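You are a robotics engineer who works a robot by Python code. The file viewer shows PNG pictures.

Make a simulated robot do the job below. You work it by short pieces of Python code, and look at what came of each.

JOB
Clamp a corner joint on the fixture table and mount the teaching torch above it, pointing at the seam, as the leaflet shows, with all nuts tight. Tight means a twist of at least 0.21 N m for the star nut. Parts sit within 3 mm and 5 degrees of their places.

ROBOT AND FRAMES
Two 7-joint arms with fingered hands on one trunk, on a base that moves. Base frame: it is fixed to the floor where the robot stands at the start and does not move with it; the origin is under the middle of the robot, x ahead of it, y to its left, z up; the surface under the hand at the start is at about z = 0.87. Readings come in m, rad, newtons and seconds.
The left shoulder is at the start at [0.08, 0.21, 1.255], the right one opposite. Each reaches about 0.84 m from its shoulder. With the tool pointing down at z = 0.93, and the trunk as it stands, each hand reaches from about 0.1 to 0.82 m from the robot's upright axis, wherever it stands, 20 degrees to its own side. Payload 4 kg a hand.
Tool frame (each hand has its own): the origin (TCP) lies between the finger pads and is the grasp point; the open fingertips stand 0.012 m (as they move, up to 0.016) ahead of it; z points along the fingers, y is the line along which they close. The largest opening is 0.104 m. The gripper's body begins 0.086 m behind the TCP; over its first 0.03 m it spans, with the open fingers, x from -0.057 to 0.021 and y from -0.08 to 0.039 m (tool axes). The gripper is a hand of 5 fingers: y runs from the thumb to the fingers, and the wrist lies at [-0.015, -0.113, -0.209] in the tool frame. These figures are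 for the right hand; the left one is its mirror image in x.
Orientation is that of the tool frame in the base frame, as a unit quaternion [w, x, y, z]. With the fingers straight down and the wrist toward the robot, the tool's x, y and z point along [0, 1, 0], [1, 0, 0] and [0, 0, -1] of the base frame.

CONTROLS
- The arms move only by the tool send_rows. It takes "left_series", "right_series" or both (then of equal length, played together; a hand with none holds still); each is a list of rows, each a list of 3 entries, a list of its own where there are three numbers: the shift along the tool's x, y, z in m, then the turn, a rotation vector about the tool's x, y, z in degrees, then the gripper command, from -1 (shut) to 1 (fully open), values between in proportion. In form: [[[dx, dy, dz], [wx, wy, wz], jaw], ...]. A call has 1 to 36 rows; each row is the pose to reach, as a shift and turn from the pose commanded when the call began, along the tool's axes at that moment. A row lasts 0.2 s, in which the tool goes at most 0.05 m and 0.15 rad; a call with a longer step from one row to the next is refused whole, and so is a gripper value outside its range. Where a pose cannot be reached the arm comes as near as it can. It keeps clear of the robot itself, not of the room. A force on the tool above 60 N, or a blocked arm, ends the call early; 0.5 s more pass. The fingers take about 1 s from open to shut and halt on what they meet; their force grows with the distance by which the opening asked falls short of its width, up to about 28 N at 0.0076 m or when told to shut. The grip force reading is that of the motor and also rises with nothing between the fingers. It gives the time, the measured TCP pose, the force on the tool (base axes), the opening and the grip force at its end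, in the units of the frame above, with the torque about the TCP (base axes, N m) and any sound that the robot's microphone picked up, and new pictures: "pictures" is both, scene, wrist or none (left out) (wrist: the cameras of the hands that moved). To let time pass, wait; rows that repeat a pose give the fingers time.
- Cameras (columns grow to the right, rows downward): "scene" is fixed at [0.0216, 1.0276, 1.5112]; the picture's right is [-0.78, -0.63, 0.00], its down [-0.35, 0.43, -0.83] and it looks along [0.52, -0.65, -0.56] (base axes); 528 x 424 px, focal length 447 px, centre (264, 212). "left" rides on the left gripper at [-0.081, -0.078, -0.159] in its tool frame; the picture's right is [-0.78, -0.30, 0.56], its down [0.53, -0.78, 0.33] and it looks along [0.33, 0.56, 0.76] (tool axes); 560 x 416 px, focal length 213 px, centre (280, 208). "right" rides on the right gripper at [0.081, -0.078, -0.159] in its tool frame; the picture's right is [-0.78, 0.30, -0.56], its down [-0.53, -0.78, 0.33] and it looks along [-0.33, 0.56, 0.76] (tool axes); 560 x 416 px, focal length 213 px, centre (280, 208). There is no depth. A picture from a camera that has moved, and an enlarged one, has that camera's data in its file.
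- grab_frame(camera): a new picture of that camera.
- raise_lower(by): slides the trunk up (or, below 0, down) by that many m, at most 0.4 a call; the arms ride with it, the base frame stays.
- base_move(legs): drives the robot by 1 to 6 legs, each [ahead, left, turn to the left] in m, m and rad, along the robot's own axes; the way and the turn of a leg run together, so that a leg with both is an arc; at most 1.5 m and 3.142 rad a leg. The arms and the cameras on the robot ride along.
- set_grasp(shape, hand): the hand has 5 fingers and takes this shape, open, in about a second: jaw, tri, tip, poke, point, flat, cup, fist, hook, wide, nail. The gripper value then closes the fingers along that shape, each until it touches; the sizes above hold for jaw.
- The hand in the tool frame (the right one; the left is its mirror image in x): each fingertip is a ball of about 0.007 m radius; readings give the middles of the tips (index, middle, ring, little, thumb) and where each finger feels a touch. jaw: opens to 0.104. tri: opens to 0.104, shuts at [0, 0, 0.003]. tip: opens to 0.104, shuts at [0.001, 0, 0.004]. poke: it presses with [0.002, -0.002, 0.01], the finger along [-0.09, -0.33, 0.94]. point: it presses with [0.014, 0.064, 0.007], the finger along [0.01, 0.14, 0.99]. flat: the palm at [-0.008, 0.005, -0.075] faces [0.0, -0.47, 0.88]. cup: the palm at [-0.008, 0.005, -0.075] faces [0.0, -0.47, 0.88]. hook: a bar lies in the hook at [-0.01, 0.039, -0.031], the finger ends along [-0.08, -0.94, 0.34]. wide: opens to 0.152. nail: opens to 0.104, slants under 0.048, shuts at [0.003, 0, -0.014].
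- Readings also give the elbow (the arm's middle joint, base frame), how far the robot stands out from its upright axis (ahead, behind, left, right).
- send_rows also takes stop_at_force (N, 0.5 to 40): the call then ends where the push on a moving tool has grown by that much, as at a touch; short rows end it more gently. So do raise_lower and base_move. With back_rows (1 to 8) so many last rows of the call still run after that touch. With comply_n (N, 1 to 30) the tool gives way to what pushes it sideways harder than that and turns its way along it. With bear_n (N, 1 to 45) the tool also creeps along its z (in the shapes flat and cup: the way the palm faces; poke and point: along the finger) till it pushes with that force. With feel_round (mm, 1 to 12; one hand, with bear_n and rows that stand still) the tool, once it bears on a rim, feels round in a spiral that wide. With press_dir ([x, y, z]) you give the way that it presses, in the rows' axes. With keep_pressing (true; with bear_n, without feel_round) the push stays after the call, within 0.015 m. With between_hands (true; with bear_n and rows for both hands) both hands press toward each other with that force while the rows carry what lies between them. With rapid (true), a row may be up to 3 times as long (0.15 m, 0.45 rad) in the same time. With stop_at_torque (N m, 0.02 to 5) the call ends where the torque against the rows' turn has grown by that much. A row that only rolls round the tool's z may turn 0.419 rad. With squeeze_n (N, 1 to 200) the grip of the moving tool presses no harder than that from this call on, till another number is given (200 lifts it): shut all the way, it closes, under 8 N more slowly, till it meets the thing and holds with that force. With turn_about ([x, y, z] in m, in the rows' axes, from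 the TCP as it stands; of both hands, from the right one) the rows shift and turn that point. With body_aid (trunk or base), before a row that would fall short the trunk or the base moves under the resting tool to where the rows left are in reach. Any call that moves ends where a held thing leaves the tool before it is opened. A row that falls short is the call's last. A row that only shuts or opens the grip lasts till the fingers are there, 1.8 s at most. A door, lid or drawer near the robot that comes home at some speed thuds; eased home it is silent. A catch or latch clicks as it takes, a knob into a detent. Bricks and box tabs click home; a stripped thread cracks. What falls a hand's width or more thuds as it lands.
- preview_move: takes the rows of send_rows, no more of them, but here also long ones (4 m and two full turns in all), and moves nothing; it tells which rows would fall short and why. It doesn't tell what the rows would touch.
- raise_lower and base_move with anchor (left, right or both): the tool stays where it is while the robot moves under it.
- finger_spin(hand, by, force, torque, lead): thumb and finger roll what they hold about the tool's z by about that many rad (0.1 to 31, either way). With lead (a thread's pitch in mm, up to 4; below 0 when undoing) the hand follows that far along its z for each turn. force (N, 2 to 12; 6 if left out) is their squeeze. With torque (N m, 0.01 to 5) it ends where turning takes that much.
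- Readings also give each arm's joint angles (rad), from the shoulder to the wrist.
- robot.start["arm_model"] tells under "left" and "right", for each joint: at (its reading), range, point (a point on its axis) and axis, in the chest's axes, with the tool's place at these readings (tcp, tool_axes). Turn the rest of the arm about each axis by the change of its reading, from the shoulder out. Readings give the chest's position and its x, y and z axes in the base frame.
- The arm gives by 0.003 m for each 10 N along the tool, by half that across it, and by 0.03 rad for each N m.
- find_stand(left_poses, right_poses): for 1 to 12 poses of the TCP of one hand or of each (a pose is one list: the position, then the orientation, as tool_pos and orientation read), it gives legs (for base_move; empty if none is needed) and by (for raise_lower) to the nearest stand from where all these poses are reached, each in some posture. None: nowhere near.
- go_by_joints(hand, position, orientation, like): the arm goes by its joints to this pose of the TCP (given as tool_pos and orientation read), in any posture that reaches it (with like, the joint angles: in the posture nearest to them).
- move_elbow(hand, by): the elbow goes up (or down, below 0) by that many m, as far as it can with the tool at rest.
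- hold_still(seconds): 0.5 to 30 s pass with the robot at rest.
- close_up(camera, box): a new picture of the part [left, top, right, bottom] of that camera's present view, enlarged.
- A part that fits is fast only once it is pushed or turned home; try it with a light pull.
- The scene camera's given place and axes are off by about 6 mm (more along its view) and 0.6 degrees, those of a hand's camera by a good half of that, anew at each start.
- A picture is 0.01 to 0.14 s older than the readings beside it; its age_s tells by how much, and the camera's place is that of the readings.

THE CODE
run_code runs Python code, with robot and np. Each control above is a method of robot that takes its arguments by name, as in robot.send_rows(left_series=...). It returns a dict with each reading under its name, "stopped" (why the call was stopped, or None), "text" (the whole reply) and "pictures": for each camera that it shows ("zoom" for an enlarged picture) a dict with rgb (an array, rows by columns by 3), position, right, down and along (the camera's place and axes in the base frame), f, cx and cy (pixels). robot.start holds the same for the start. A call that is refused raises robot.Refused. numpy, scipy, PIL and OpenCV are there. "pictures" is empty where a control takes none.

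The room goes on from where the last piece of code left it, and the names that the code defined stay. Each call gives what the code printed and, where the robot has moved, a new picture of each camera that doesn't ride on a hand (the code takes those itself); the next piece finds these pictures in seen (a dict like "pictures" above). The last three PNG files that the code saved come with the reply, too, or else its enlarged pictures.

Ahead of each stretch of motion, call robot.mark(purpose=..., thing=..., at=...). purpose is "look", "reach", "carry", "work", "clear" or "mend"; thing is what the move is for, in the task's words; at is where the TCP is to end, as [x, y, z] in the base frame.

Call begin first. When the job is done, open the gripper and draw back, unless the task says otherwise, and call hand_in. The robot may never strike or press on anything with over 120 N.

Request:
begin()

```text
The code runs in /workdir/runs/start0.
t: 0.0
left_tool_pos: [0.2784, 0.3825, 1.164]
left_orientation: [0.001, 0.707, 0.707, -0.001]
left_force: [1.2, 1.4, -0.2]
left_wrist_torque: [0.01, 0.0, 0.0]
left_grip_width: 0.1039
left_gripper_force: 0.1
left_shape: jaw
left_fingertips: [[-0.0054, 0.0577, 0.0031], [0.0104, 0.0594, 0.0039], [0.0281, 0.0597, -0.0006], [0.0431, 0.0564, -0.019], [-0.0001, -0.0585, 0.0024]]
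left_joint angles: [-1.384, -1.161, 2.562, 2.206, 1.593, -1.972, 0.209]
left_elbow: [0.0215, 0.475, 1.1206]
right_tool_pos: [0.5745, 0.0246, 1.1616]
right_orientation: [0.0, 0.707, 0.707, -0.002]
right_force: [0.3, -0.1, -0.2]
right_wrist_torque: [0.01, -0.05, 0.0]
right_grip_width: 0.1035
right_gripper_force: 0.1
right_shape: jaw
right_fingertips: [[0.0054, 0.0581, 0.0034], [-0.0106, 0.0592, 0.0039], [-0.0279, 0.0592, -0.0003], [-0.0431, 0.0562, -0.0193], [-0.0005, -0.0595, 0.0026]]
right_joint angles: [-0.592, 1.182, 0.11, 1.304, -0.424, -1.864, 0.265]
right_elbow: [0.3033, -0.0558, 1.1211]
trunk travel left (down, up): [-0.63, 0.21]
robot x, y, heading: [0.0013, -0.0024, -0.003]
stands out: [0.651, 0.27, 0.535, 0.297]
chest position: [0.0025, 0.0019, 1.2548]
chest axes: [[1.0, 0.0, -0.002], [0.0, 1.0, -0.0017], [0.002, 0.0017, 1.0]]
at 0 s; pictures: scene
```

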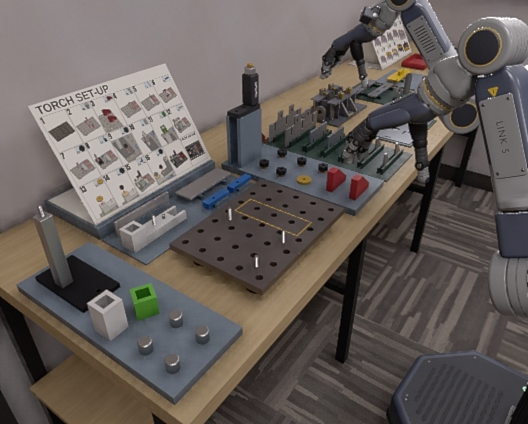

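```python
from PIL import Image
import cv2
print(robot.start.keys())
print(robot.start['arm_model'])
def save(p,name,scale=1):
    im=Image.fromarray(p['rgb'])
    if scale!=1: im=im.resize((int(im.width*scale),int(im.height*scale)),Image.LANCZOS)
    im.save(name)
r=robot.close_up(camera='scene',box=[20,55,220,230])
print(r['text']); z=r['pictures']['zoom']; print({k:(v if k!='rgb' else v.shape) for k,v in z.items()})
save(z,'a.png',2)
for c in ['left','right']:
    r=robot.grab_frame(camera=c); p=r['pictures'][c]; save(p,c+'.png',1.5)
    print({k:(v if k!='rgb' else v.shape) for k,v in p.items()})
```

```text
dict_keys(['stopped', 'text', 't', 'left_tool_pos', 'left_orientation', 'left_force', 'left_wrist_torque', 'left_grip_width', 'left_gripper_force', 'left_shape', 'left_fingertips', 'left_joint angles', 'left_elbow', 'right_tool_pos', 'right_orientation', 'right_force', 'right_wrist_torque', 'right_grip_width', 'right_gripper_force', 'right_shape', 'right_fingertips', 'right_joint angles', 'right_elbow', 'trunk travel left (down, up)', 'robot x, y, heading', 'stands out', 'chest position', 'chest axes', 'pictures', 'arm_model'])
{'left': {'at': [-1.38474, -1.16099, 2.56232, 2.20697, 1.59261, -1.97222, 0.20909], 'range': [[-1.8675, 1.8675], [-1.15192, 2.16421], [-2.56563, 2.56563], [0.03491, 2.56563], [-2.86234, 2.86234], [-2.00713, 2.00713], [-3.00197, 3.00197]], 'point': [[0.0774, 0.2078, 0.0706], [0.0775, 0.2079, 0.0006], [0.0623, 0.2891, -0.0352], [0.0174, 0.4699, -0.134], [0.0607, 0.4319, -0.0547], [0.1591, 0.3928, 0.1197], [0.2014, 0.3929, 0.0639]], 'axis': [[-0.002, -0.0017, 1.0], [-0.9827, -0.185, -0.0022], [0.1689, -0.902, 0.3973], [0.8638, -0.0587, -0.5004], [-0.4822, 0.1918, -0.8548], [-0.165, -0.9782, -0.1264], [-0.6036, -0.0012, 0.7973]], 'slides': [False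, False, False, False, False, False, False], 'tcp': [0.273, 0.3781, -0.0893], 'tool_axes': [[-0.0005, 1.0, 0.0011], [1.0, 0.0005, 0.0022], [0.0022, 0.0011, -1.0]]}, 'right': {'at': [-0.59132, 1.18211, 0.11013, 1.30463, -0.42481, -1.86436, 0.26442], 'range': [[-1.8675, 1.8675], [-1.15192, 2.16421], [-2.56563, 2.56563], [0.03491, 2.56563], [-2.86234, 2.86234], [-2.00713, 2.00713], [-3.00197, 3.00197]], 'point': [[0.0774, -0.2122, 0.0699], [0.0775, -0.2121, -0.0001], [0.1467, -0.1656, -0.034], [0.3008, -0.0595, -0.1315], [0.3418, -0.045, -0.0436], [0.4563, 0.0058, 0.1174], [0.4986, 0.0059, 0.0616]], 'axis': [[0.002, 0.0017, -1.0], [0.5574, -0.8302, -0.0003], [0.769, 0.5165, -0.3767], [0.5197, -0.8482, -0.1021], [0.5614, 0.2489, 0.7892], [0.2081, -0.9655, 0.1565], [0.6042, 0.001, -0.7968]], 'slides': [False, False, False, False, False, False, False], 'tcp': [0.5704, 0.0211, -0.0915], 'tool_axes': [[0.0002, 1.0, 0.0015], [1.0, -0.0002, 0.003], [0.003, 0.0015, -1.0]]}}
2.42 times; it has an f, cx and cy of its own
{'position': array([0.0216, 1.0276, 1.5112]), 'right': array([-0.778 , -0.6282,  0.    ]), 'down': array([-0.3501,  0.4336, -0.8303]), 'along': array([ 0.5216, -0.646 , -0.5573]), 'f': 1083.9, 'cx': 612.9, 'cy': 380.4, 'age_s': 0.071, 'rgb': (424, 528, 3)}
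{'position': array([0.201 , 0.3015, 1.3222]), 'right': array([-0.2961, -0.7771, -0.5553]), 'down': array([-0.7782,  0.5333, -0.3315]), 'along': array([ 0.5538,  0.3339, -0.7628]), 'f': 213.0, 'cx': 280.0, 'cy': 208.0, 'age_s': 0.028, 'rgb': (416, 560, 3)}
{'position': array([0.4965, 0.107 , 1.3192]), 'right': array([ 0.2959, -0.7753,  0.558 ]), 'down': array([-0.7778, -0.5347, -0.3303]), 'along': array([ 0.5544, -0.3362, -0.7612]), 'f': 213.0, 'cx': 280.0, 'cy': 208.0, 'age_s': 0.015, 'rgb': (416, 560, 3)}
at 0 s; pictures: a.png, left.png, right.png
```

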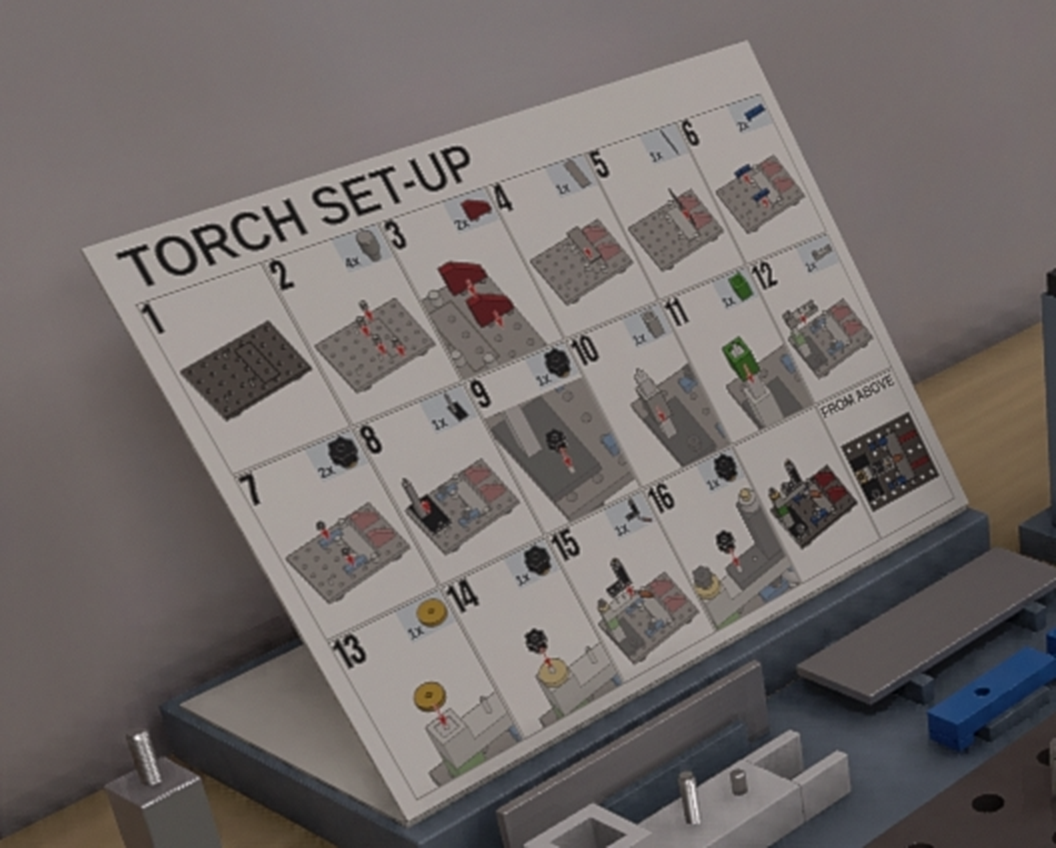

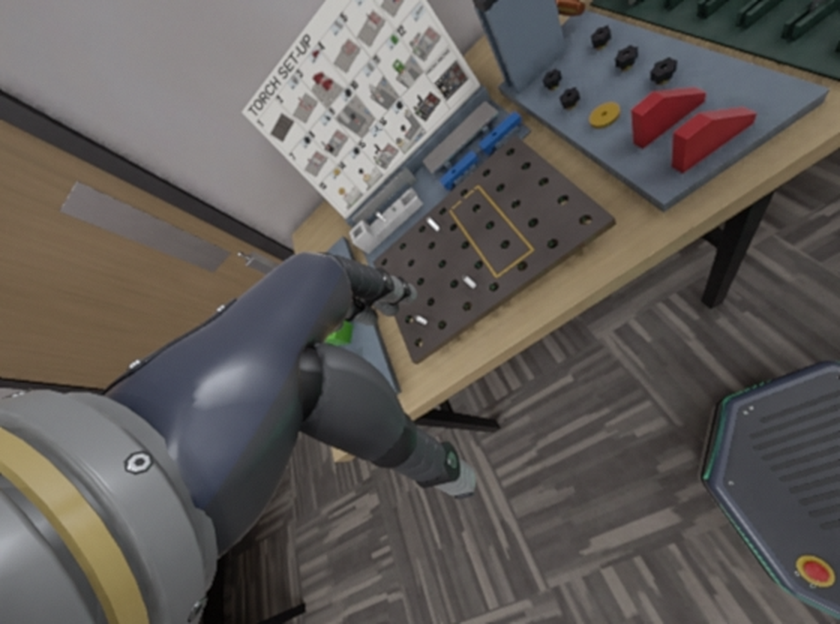

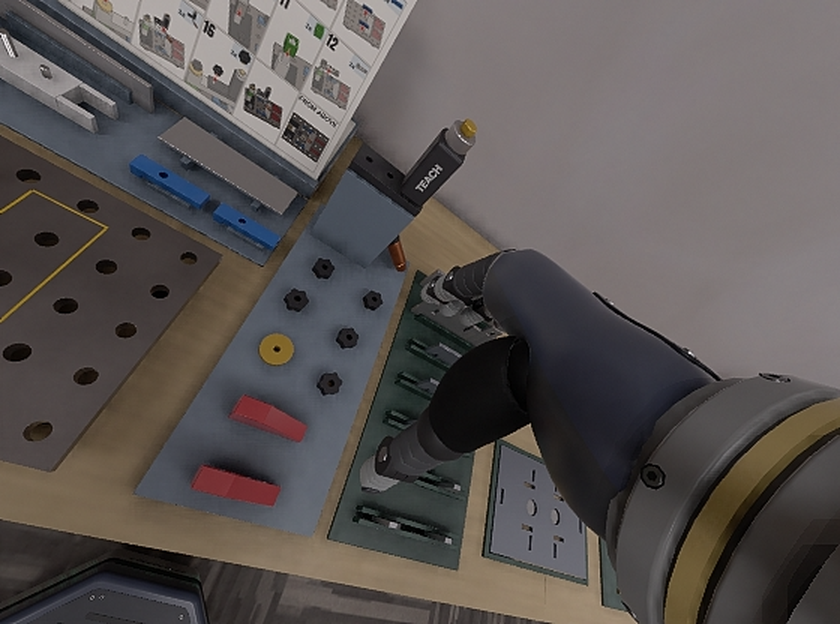

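```python
def zoom(cam,box):
    r=robot.close_up(camera=cam,box=[float(b) for b in box]); return r['pictures']['zoom']
def ray(p,u,v):
    d=np.array(p['along'])+(u-p['cx'])/p['f']*np.array(p['right'])+(v-p['cy'])/p['f']*np.array(p['down'])
    return d/np.linalg.norm(d)
def proj(p,X):
    X=np.asarray(X,float)-np.array(p['position'])
    zz=X@np.array(p['along'])
    return np.stack([p['cx']+p['f']*(X@np.array(p['right']))/zz, p['cy']+p['f']*(X@np.array(p['down']))/zz],-1)
def hit(p,u,v,z):
    d=ray(p,u,v); o=np.array(p['position']); return o+d*(z-o[2])/d[2]
S0=robot.grab_frame(camera='scene')['pictures']['scene']
# leaflet corners in zoom a (2x)
cs=np.array([[83,248],[748,41],[967,505],[412,820]])/2
cs0=np.array([proj(S0,np.array(z['position'])+ray(z,u,v)) for u,v in cs]); print(cs0)
W,H=2400,1500
Hm=cv2.getPerspectiveTransform(np.float32([[0,0],[W,0],[W,H],[0,H]]),np.float32(cs0))
gx,gy=np.meshgrid(np.arange(W),np.arange(H))
P=np.stack([gx,gy,np.ones_like(gx)],-1)@Hm.T; U=P[...,0]/P[...,2]; V=P[...,1]/P[...,2]
acc=np.zeros((H,W,3)); cnt=np.zeros((H,W,1))
for x0 in [20,80,140]:
  for y0 in [55,110,160]:
    for rep in range(2):
      q=zoom('scene',[x0,y0,x0+88,y0+70])
      uu=((U-264)/447*q['f']+q['cx']).astype(np.float32); vv=((V-212)/447*q['f']+q['cy']).astype(np.float32)
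      m=((uu>1)&(uu<526)&(vv>1)&(vv<422))[...,None]
      acc+=m*cv2.remap(q['rgb'],uu,vv,cv2.INTER_CUBIC); cnt+=m
leaf=np.clip(acc/np.maximum(cnt,1)*1.5,0,255).astype(np.uint8)
Image.fromarray(leaf[200:,:1250]).save('l1.png');Image.fromarray(leaf[200:,1150:]).save('l2.png')
```

```text
[[ 28.1595199  106.17007888]
 [165.40059909  63.44678588]
 [210.59614806 159.21045095]
 [ 96.05692842 224.22354904]]
at 0 s; pictures: l1.png, l2.png
```

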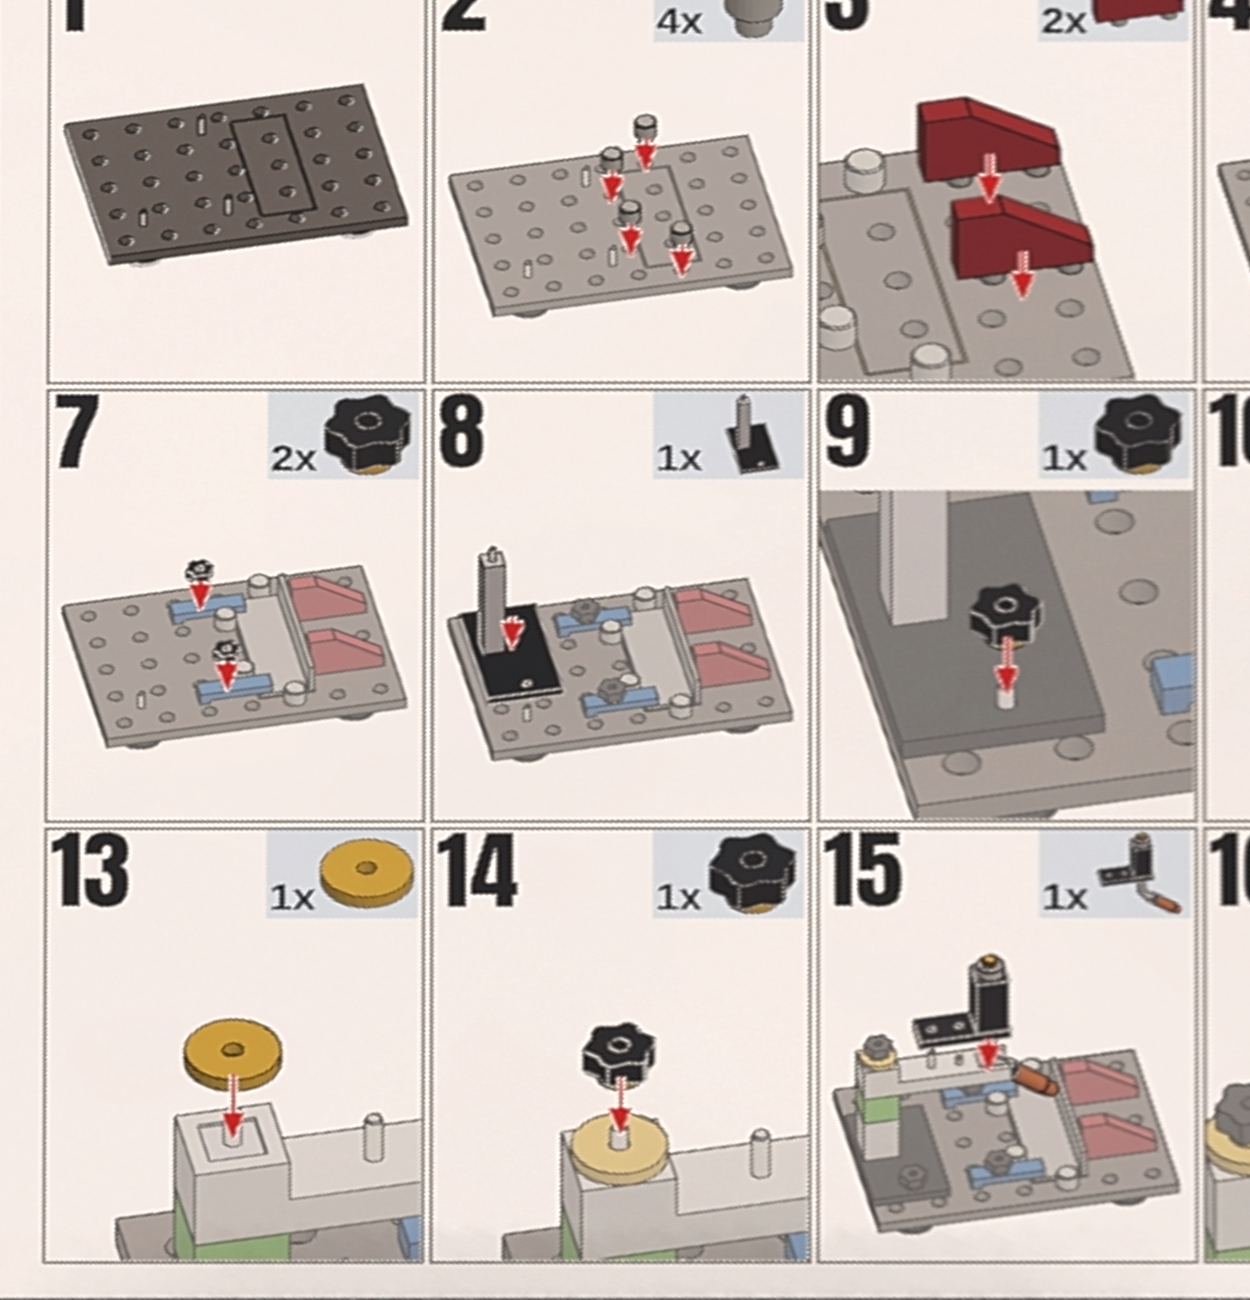

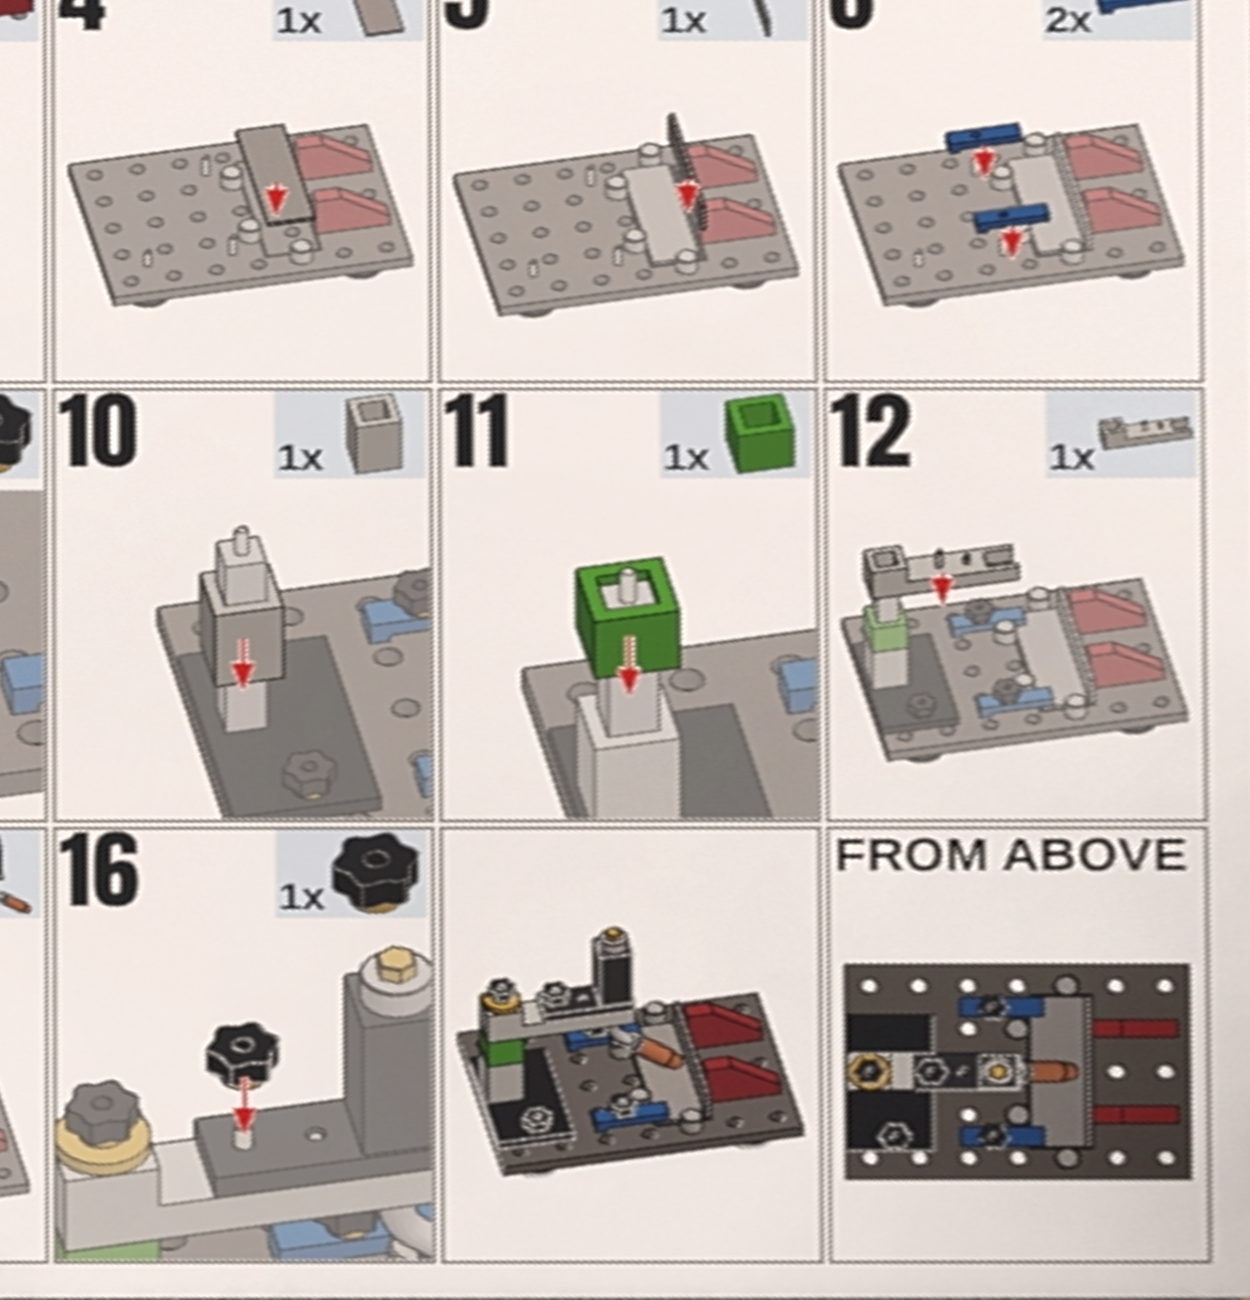

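```python
def crop(img,box,s): 
    im=Image.fromarray(img[box[1]:box[3],box[0]:box[2]]); return im.resize((int(im.width*s),int(im.height*s)),Image.BICUBIC)
crop(leaf,[1970,1020,2370,1470],3).save('a.png')
crop(leaf,[420,100,1210,600],2).save('b.png')
crop(leaf,[1200,100,2370,600],1.4).save('c.png')
```

```text
at 0 s; pictures: a.png, b.png, c.png
```

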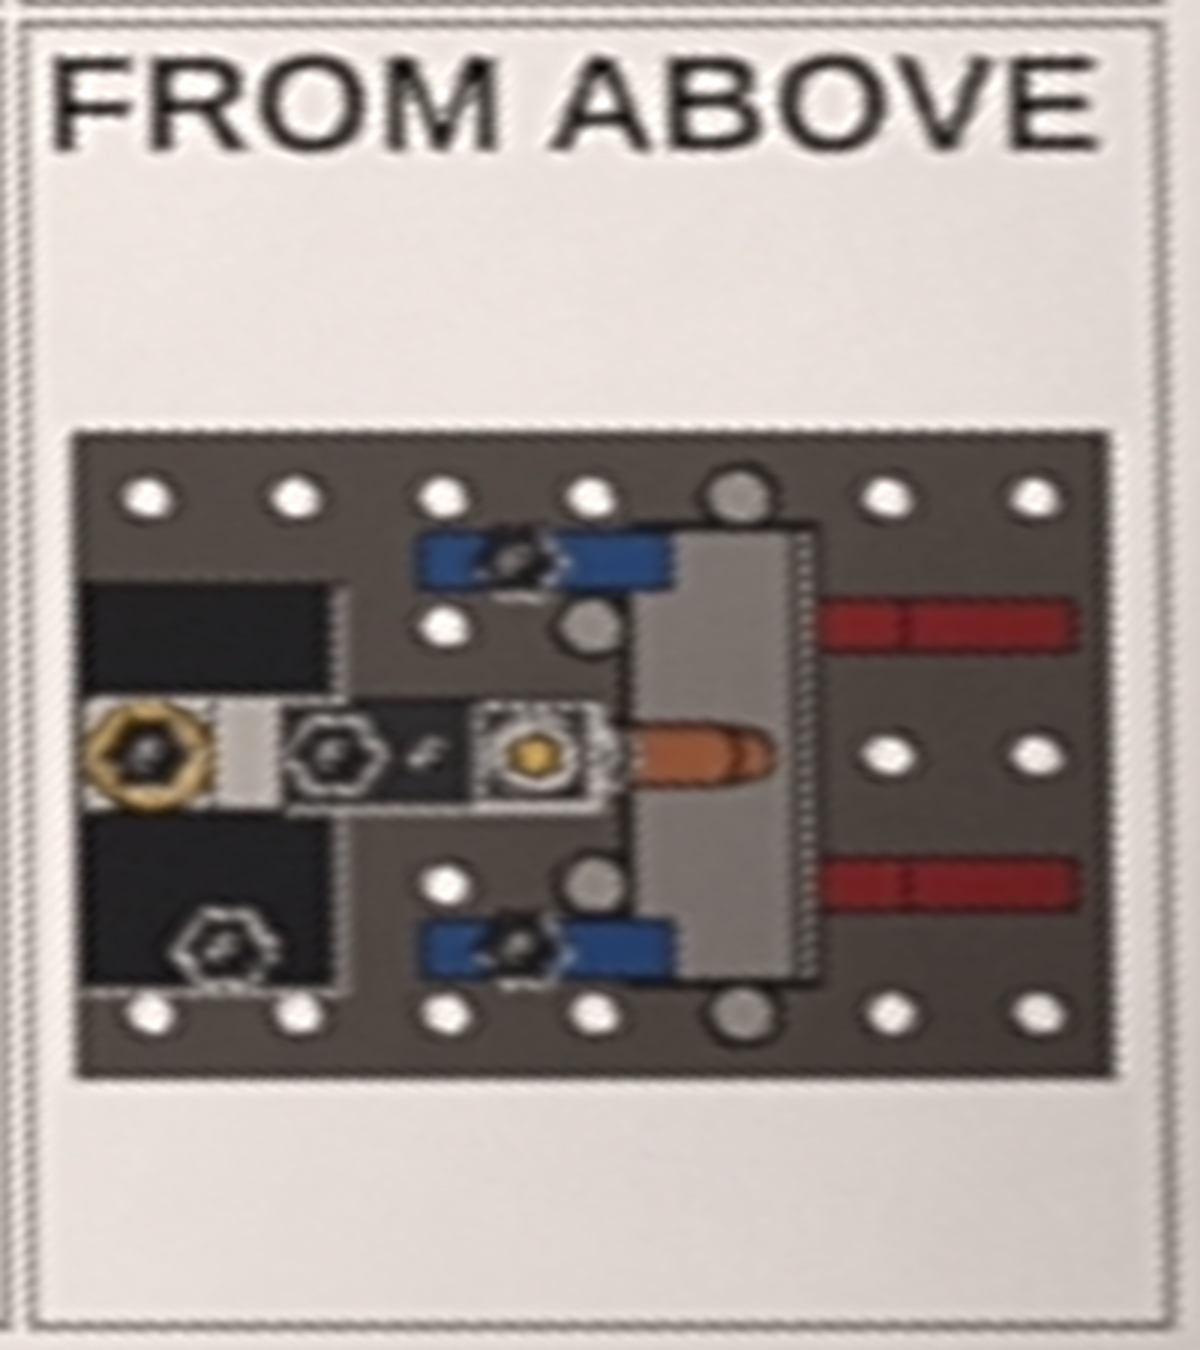

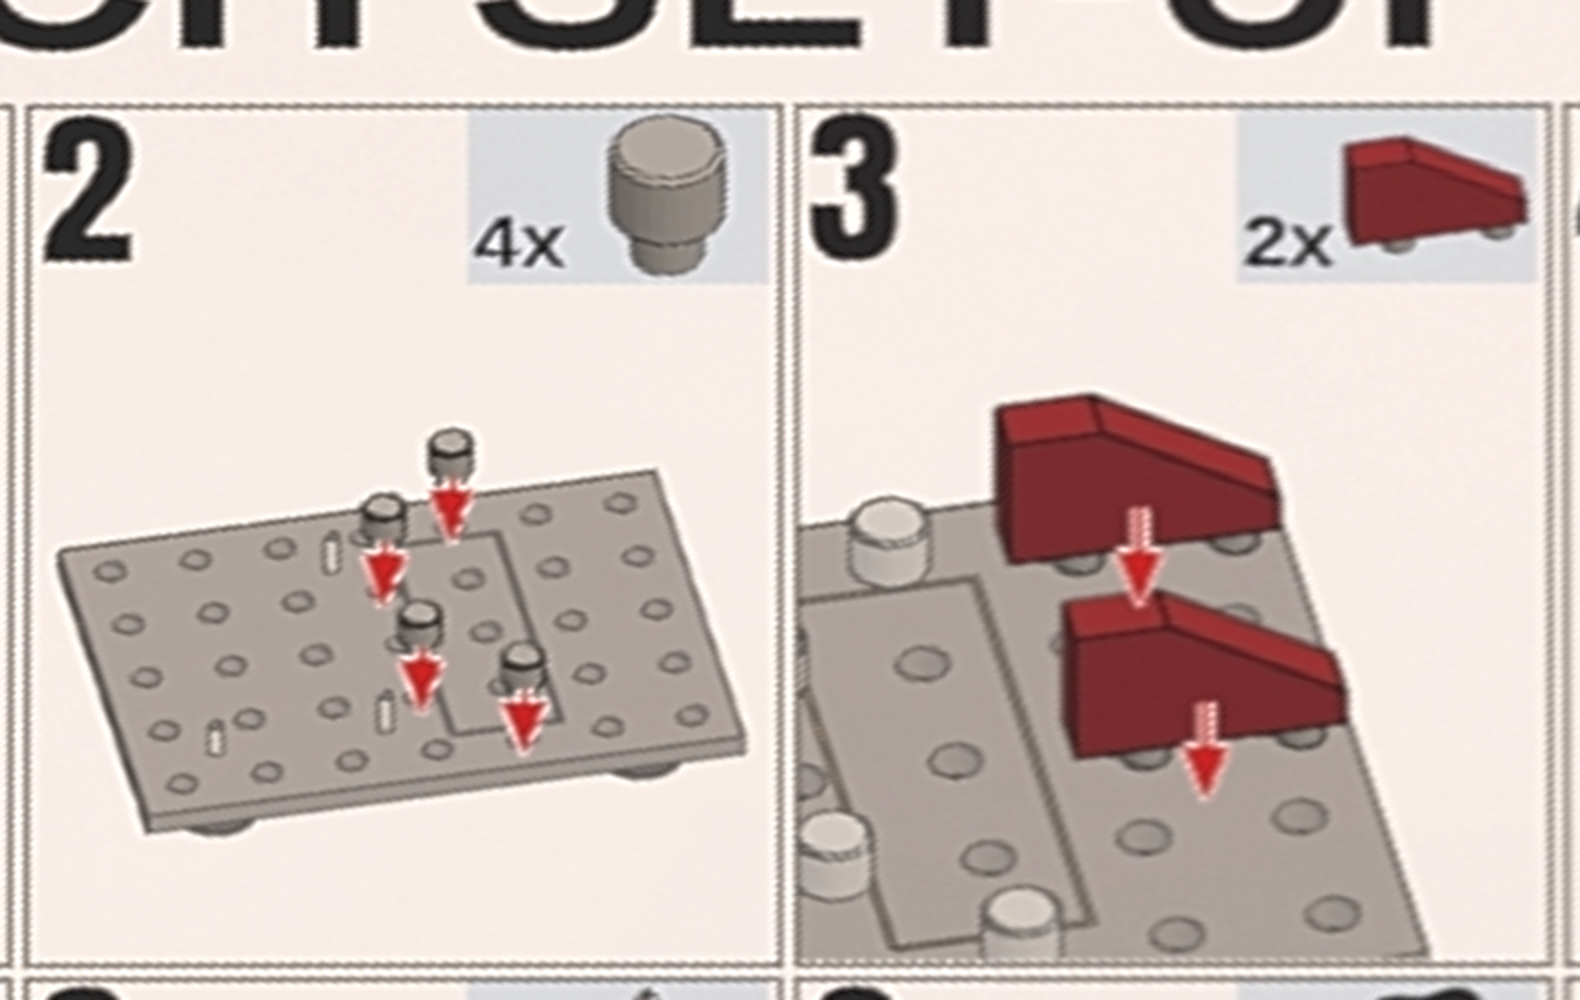

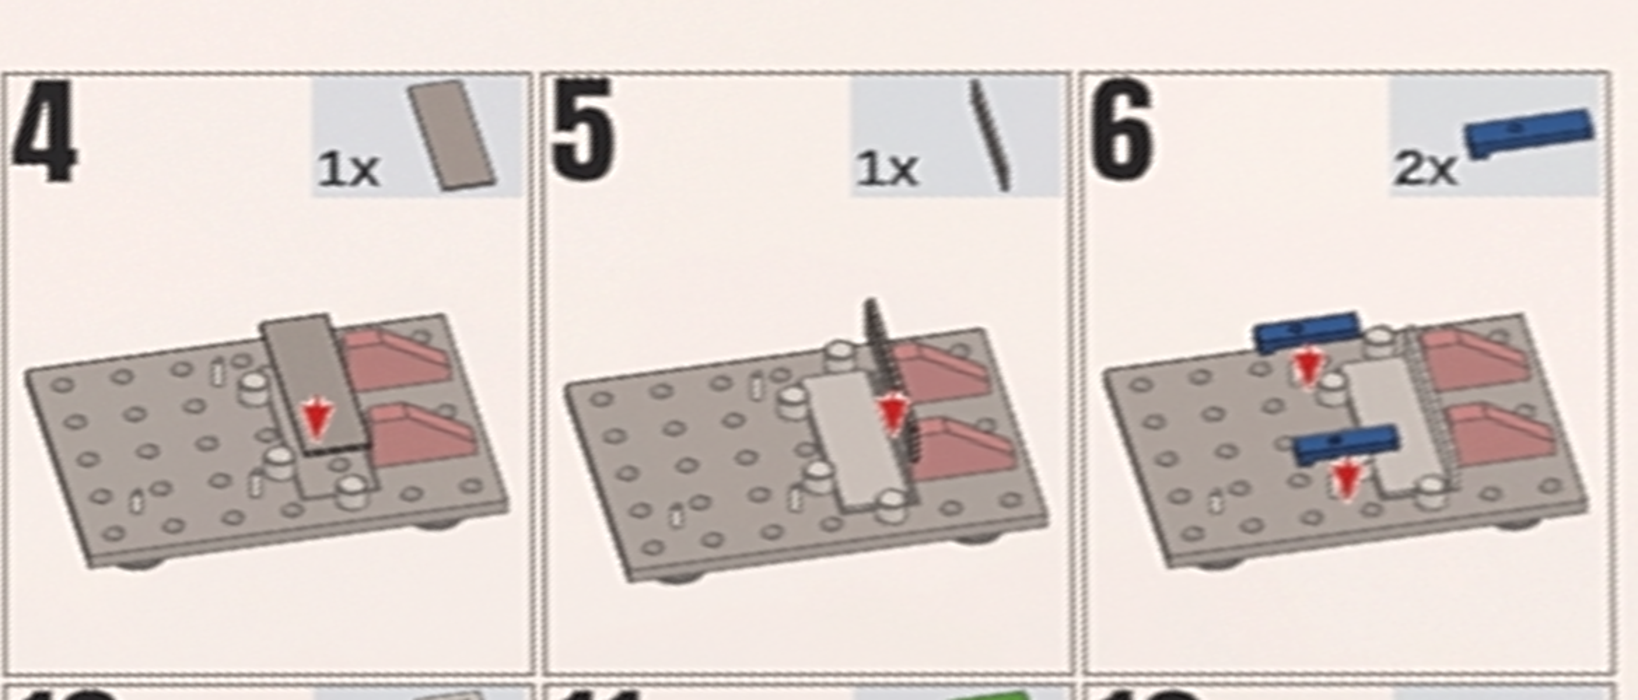

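```python
Z={}
Z['post']=zoom('scene',[10,195,150,345]); save(Z['post'],'a.png',2)
Z['pins']=zoom('scene',[110,270,230,390]); save(Z['pins'],'b.png',2)
Z['mid']=zoom('scene',[100,150,260,270]); save(Z['mid'],'c.png',2)
```

```text
at 0 s; pictures: a.png, b.png, c.png
```

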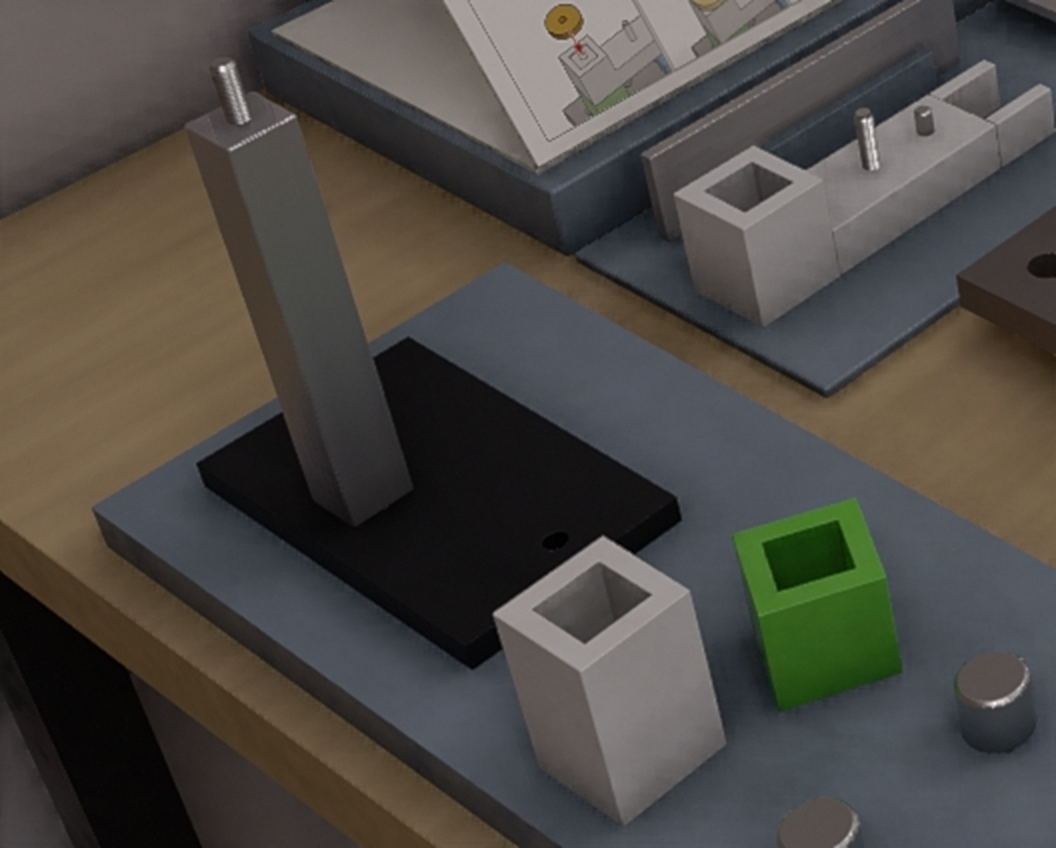

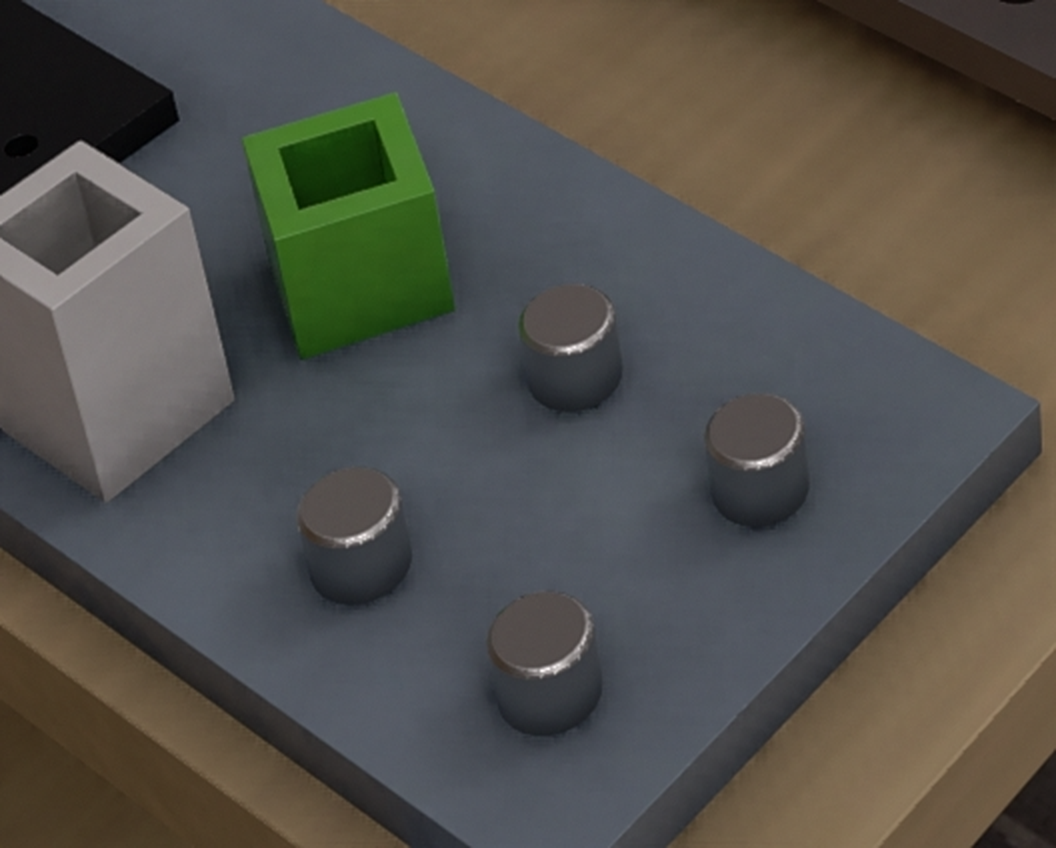

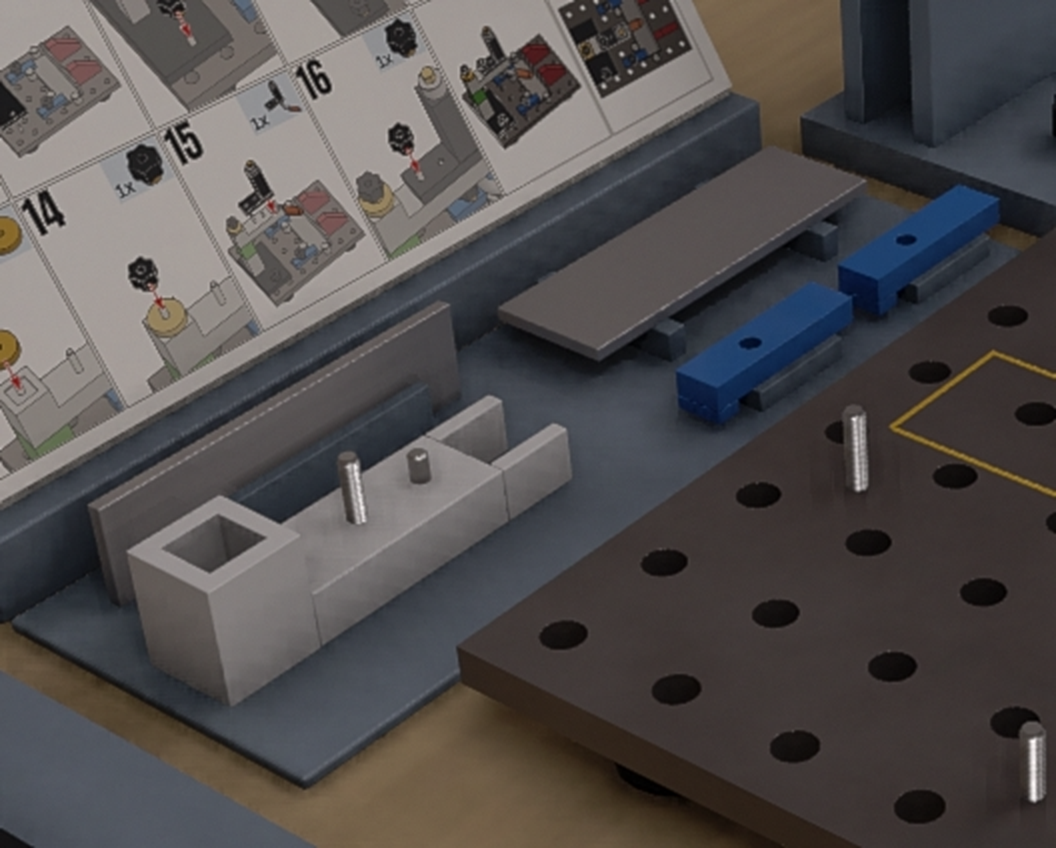

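```python
Z['tab']=zoom('scene',[165,165,350,305]); save(Z['tab'],'a.png',2)
Z['nuts']=zoom('scene',[245,130,385,230]); save(Z['nuts'],'b.png',2)
Z['torch']=zoom('scene',[200,55,310,175]); save(Z['torch'],'c.png',2)
```

```text
at 0 s; pictures: a.png, b.png, c.png
```

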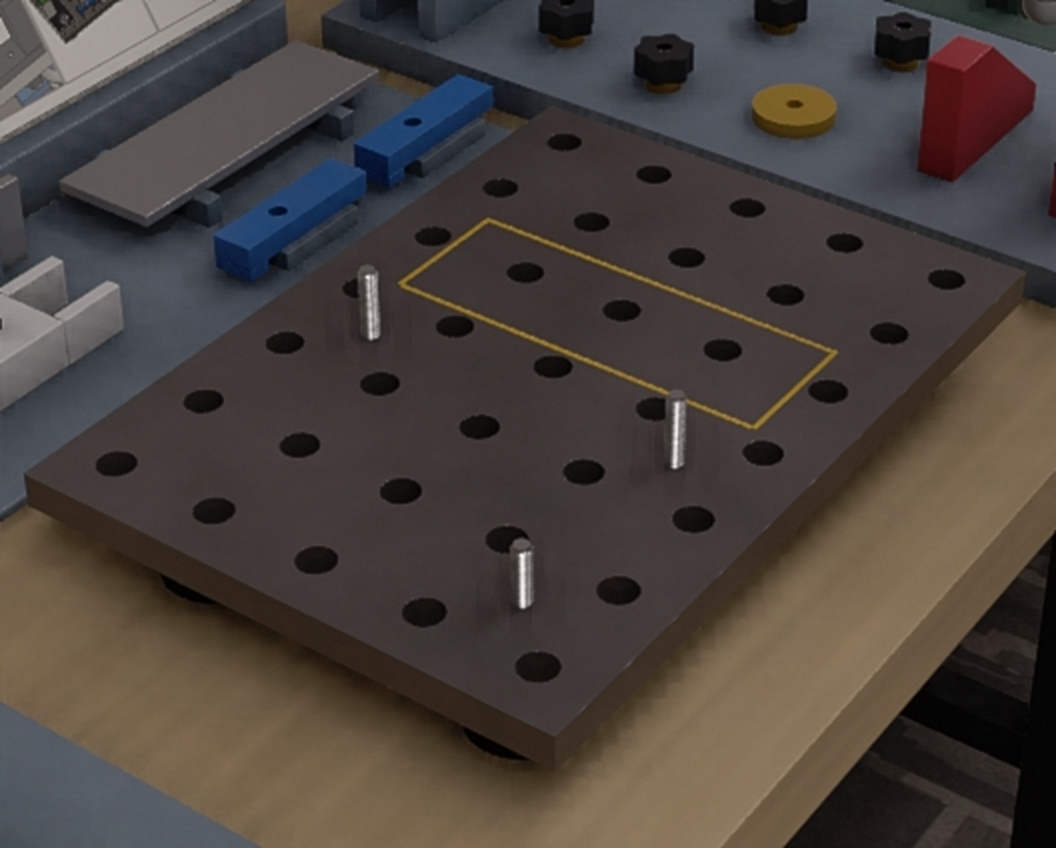

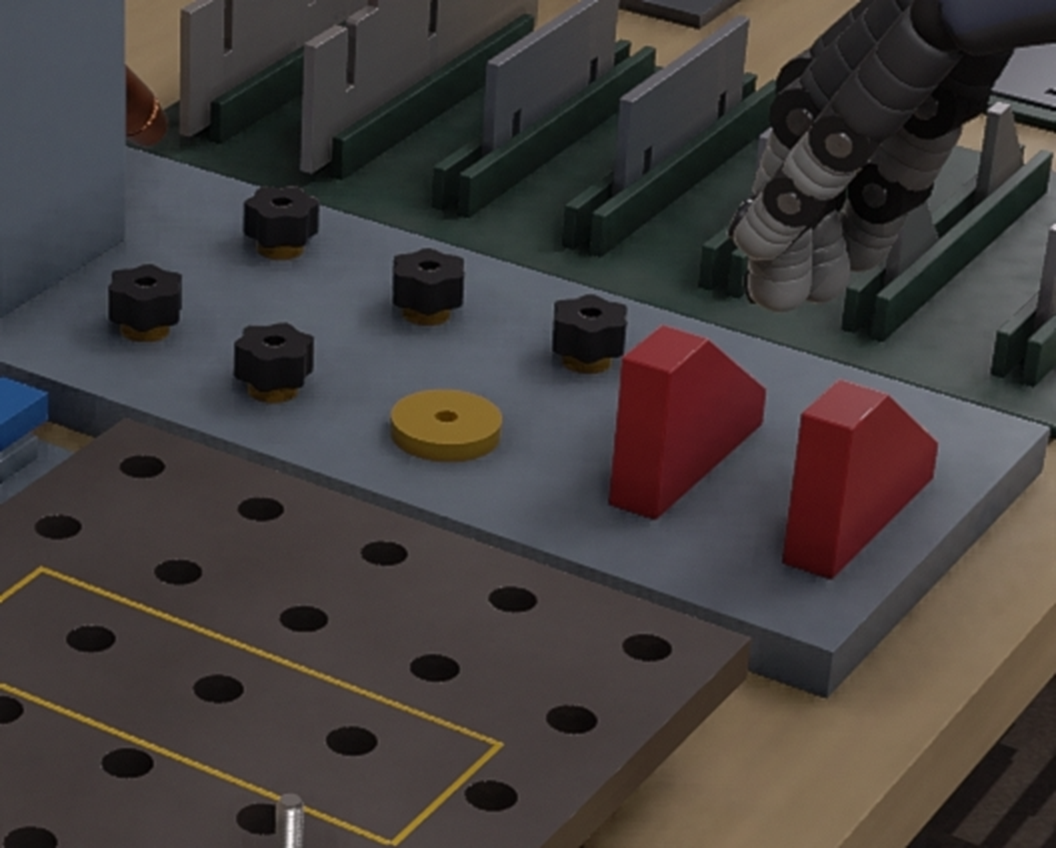

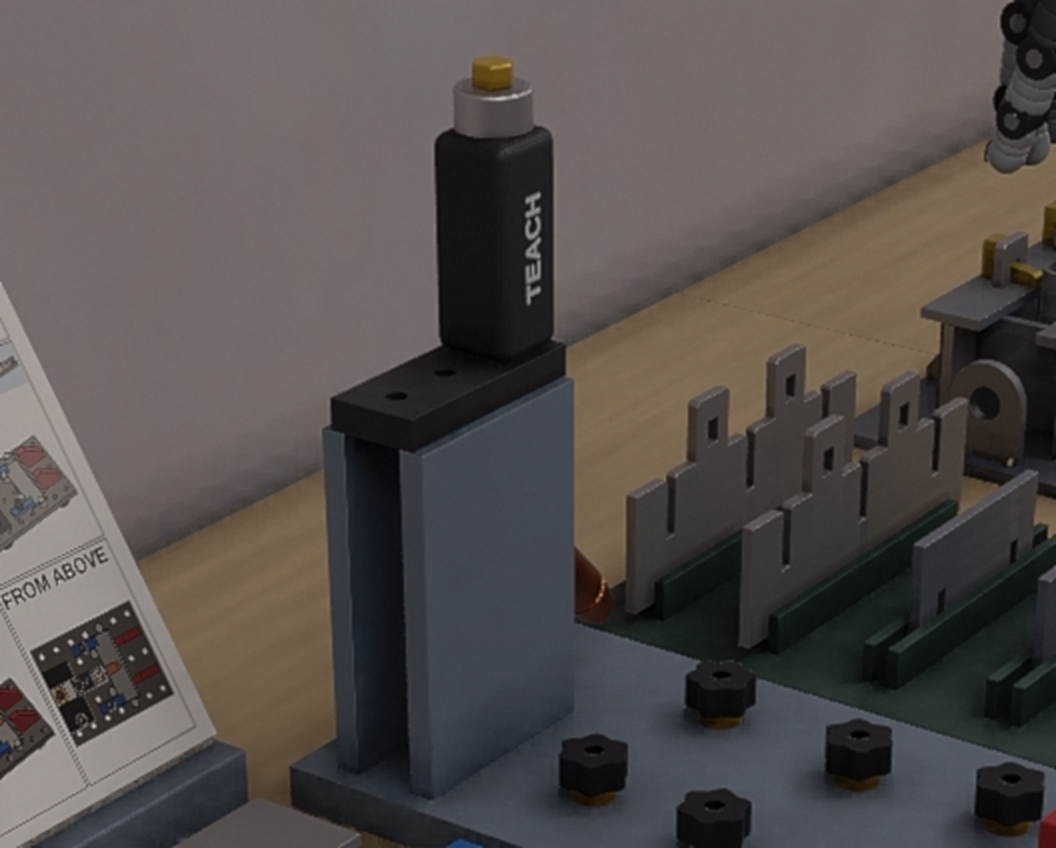

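```python
import time, pickle
def mosaic(cam,box=None,k=6):
    p=robot.grab_frame(camera=cam)['pictures'][cam]
    h,w=p['rgb'].shape[:2]
    if box is None: box=[0,0,w,h]
    tw,th=w/k,h/k
    x0,y0,x1,y1=box
    nx=max(1,int(np.ceil((x1-x0)/(tw*0.96)-0.05))); ny=max(1,int(np.ceil((y1-y0)/(th*0.96)-0.05)))
    W=int((x1-x0)*k);H=int((y1-y0)*k)
    f=p['f']*k; cx=(p['cx']-x0)*k; cy=(p['cy']-y0)*k
    acc=np.zeros((H,W,3),np.float32);cnt=np.zeros((H,W,1),np.float32)
    xs=np.linspace(x0,max(x0,x1-tw),nx); ys=np.linspace(y0,max(y0,y1-th),ny)
    for xa in xs:
        for ya in ys:
            xa=min(xa,w-tw); ya=min(ya,h-th)
            q=zoom(cam,[xa,ya,xa+tw,ya+th])
            s=f/q['f']
            # pixel index i has centre at i+0.5
            M=np.float32([[s,0,cx-s*q['cx']+0.5*s-0.5],[0,s,cy-s*q['cy']+0.5*s-0.5]])
            im=cv2.warpAffine(q['rgb'].astype(np.float32),M,(W,H),flags=cv2.INTER_LINEAR)
            m=cv2.warpAffine(np.ones((h,w),np.float32),M,(W,H),flags=cv2.INTER_LINEAR)[...,None]
            acc+=im;cnt+=m
    o=dict(p); o.update(rgb=np.clip(acc/np.maximum(cnt,1e-3),0,255).astype(np.uint8),f=f,cx=cx,cy=cy)
    return o
t=time.time()
MS=mosaic('scene',[0,50,400,410]); print(time.time()-t)
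ML=mosaic('left',[190,0,560,280]); MR=mosaic('right',[0,0,340,370]); print(time.time()-t)
save(MS,'a.png',0.6);save(ML,'b.png',0.7);save(MR,'c.png',0.7)
print(robot.hold_still.__doc__)
```

```text
26.472440004348755
68.26683306694031
None
at 0 s; pictures: a.png, b.png, c.png
```

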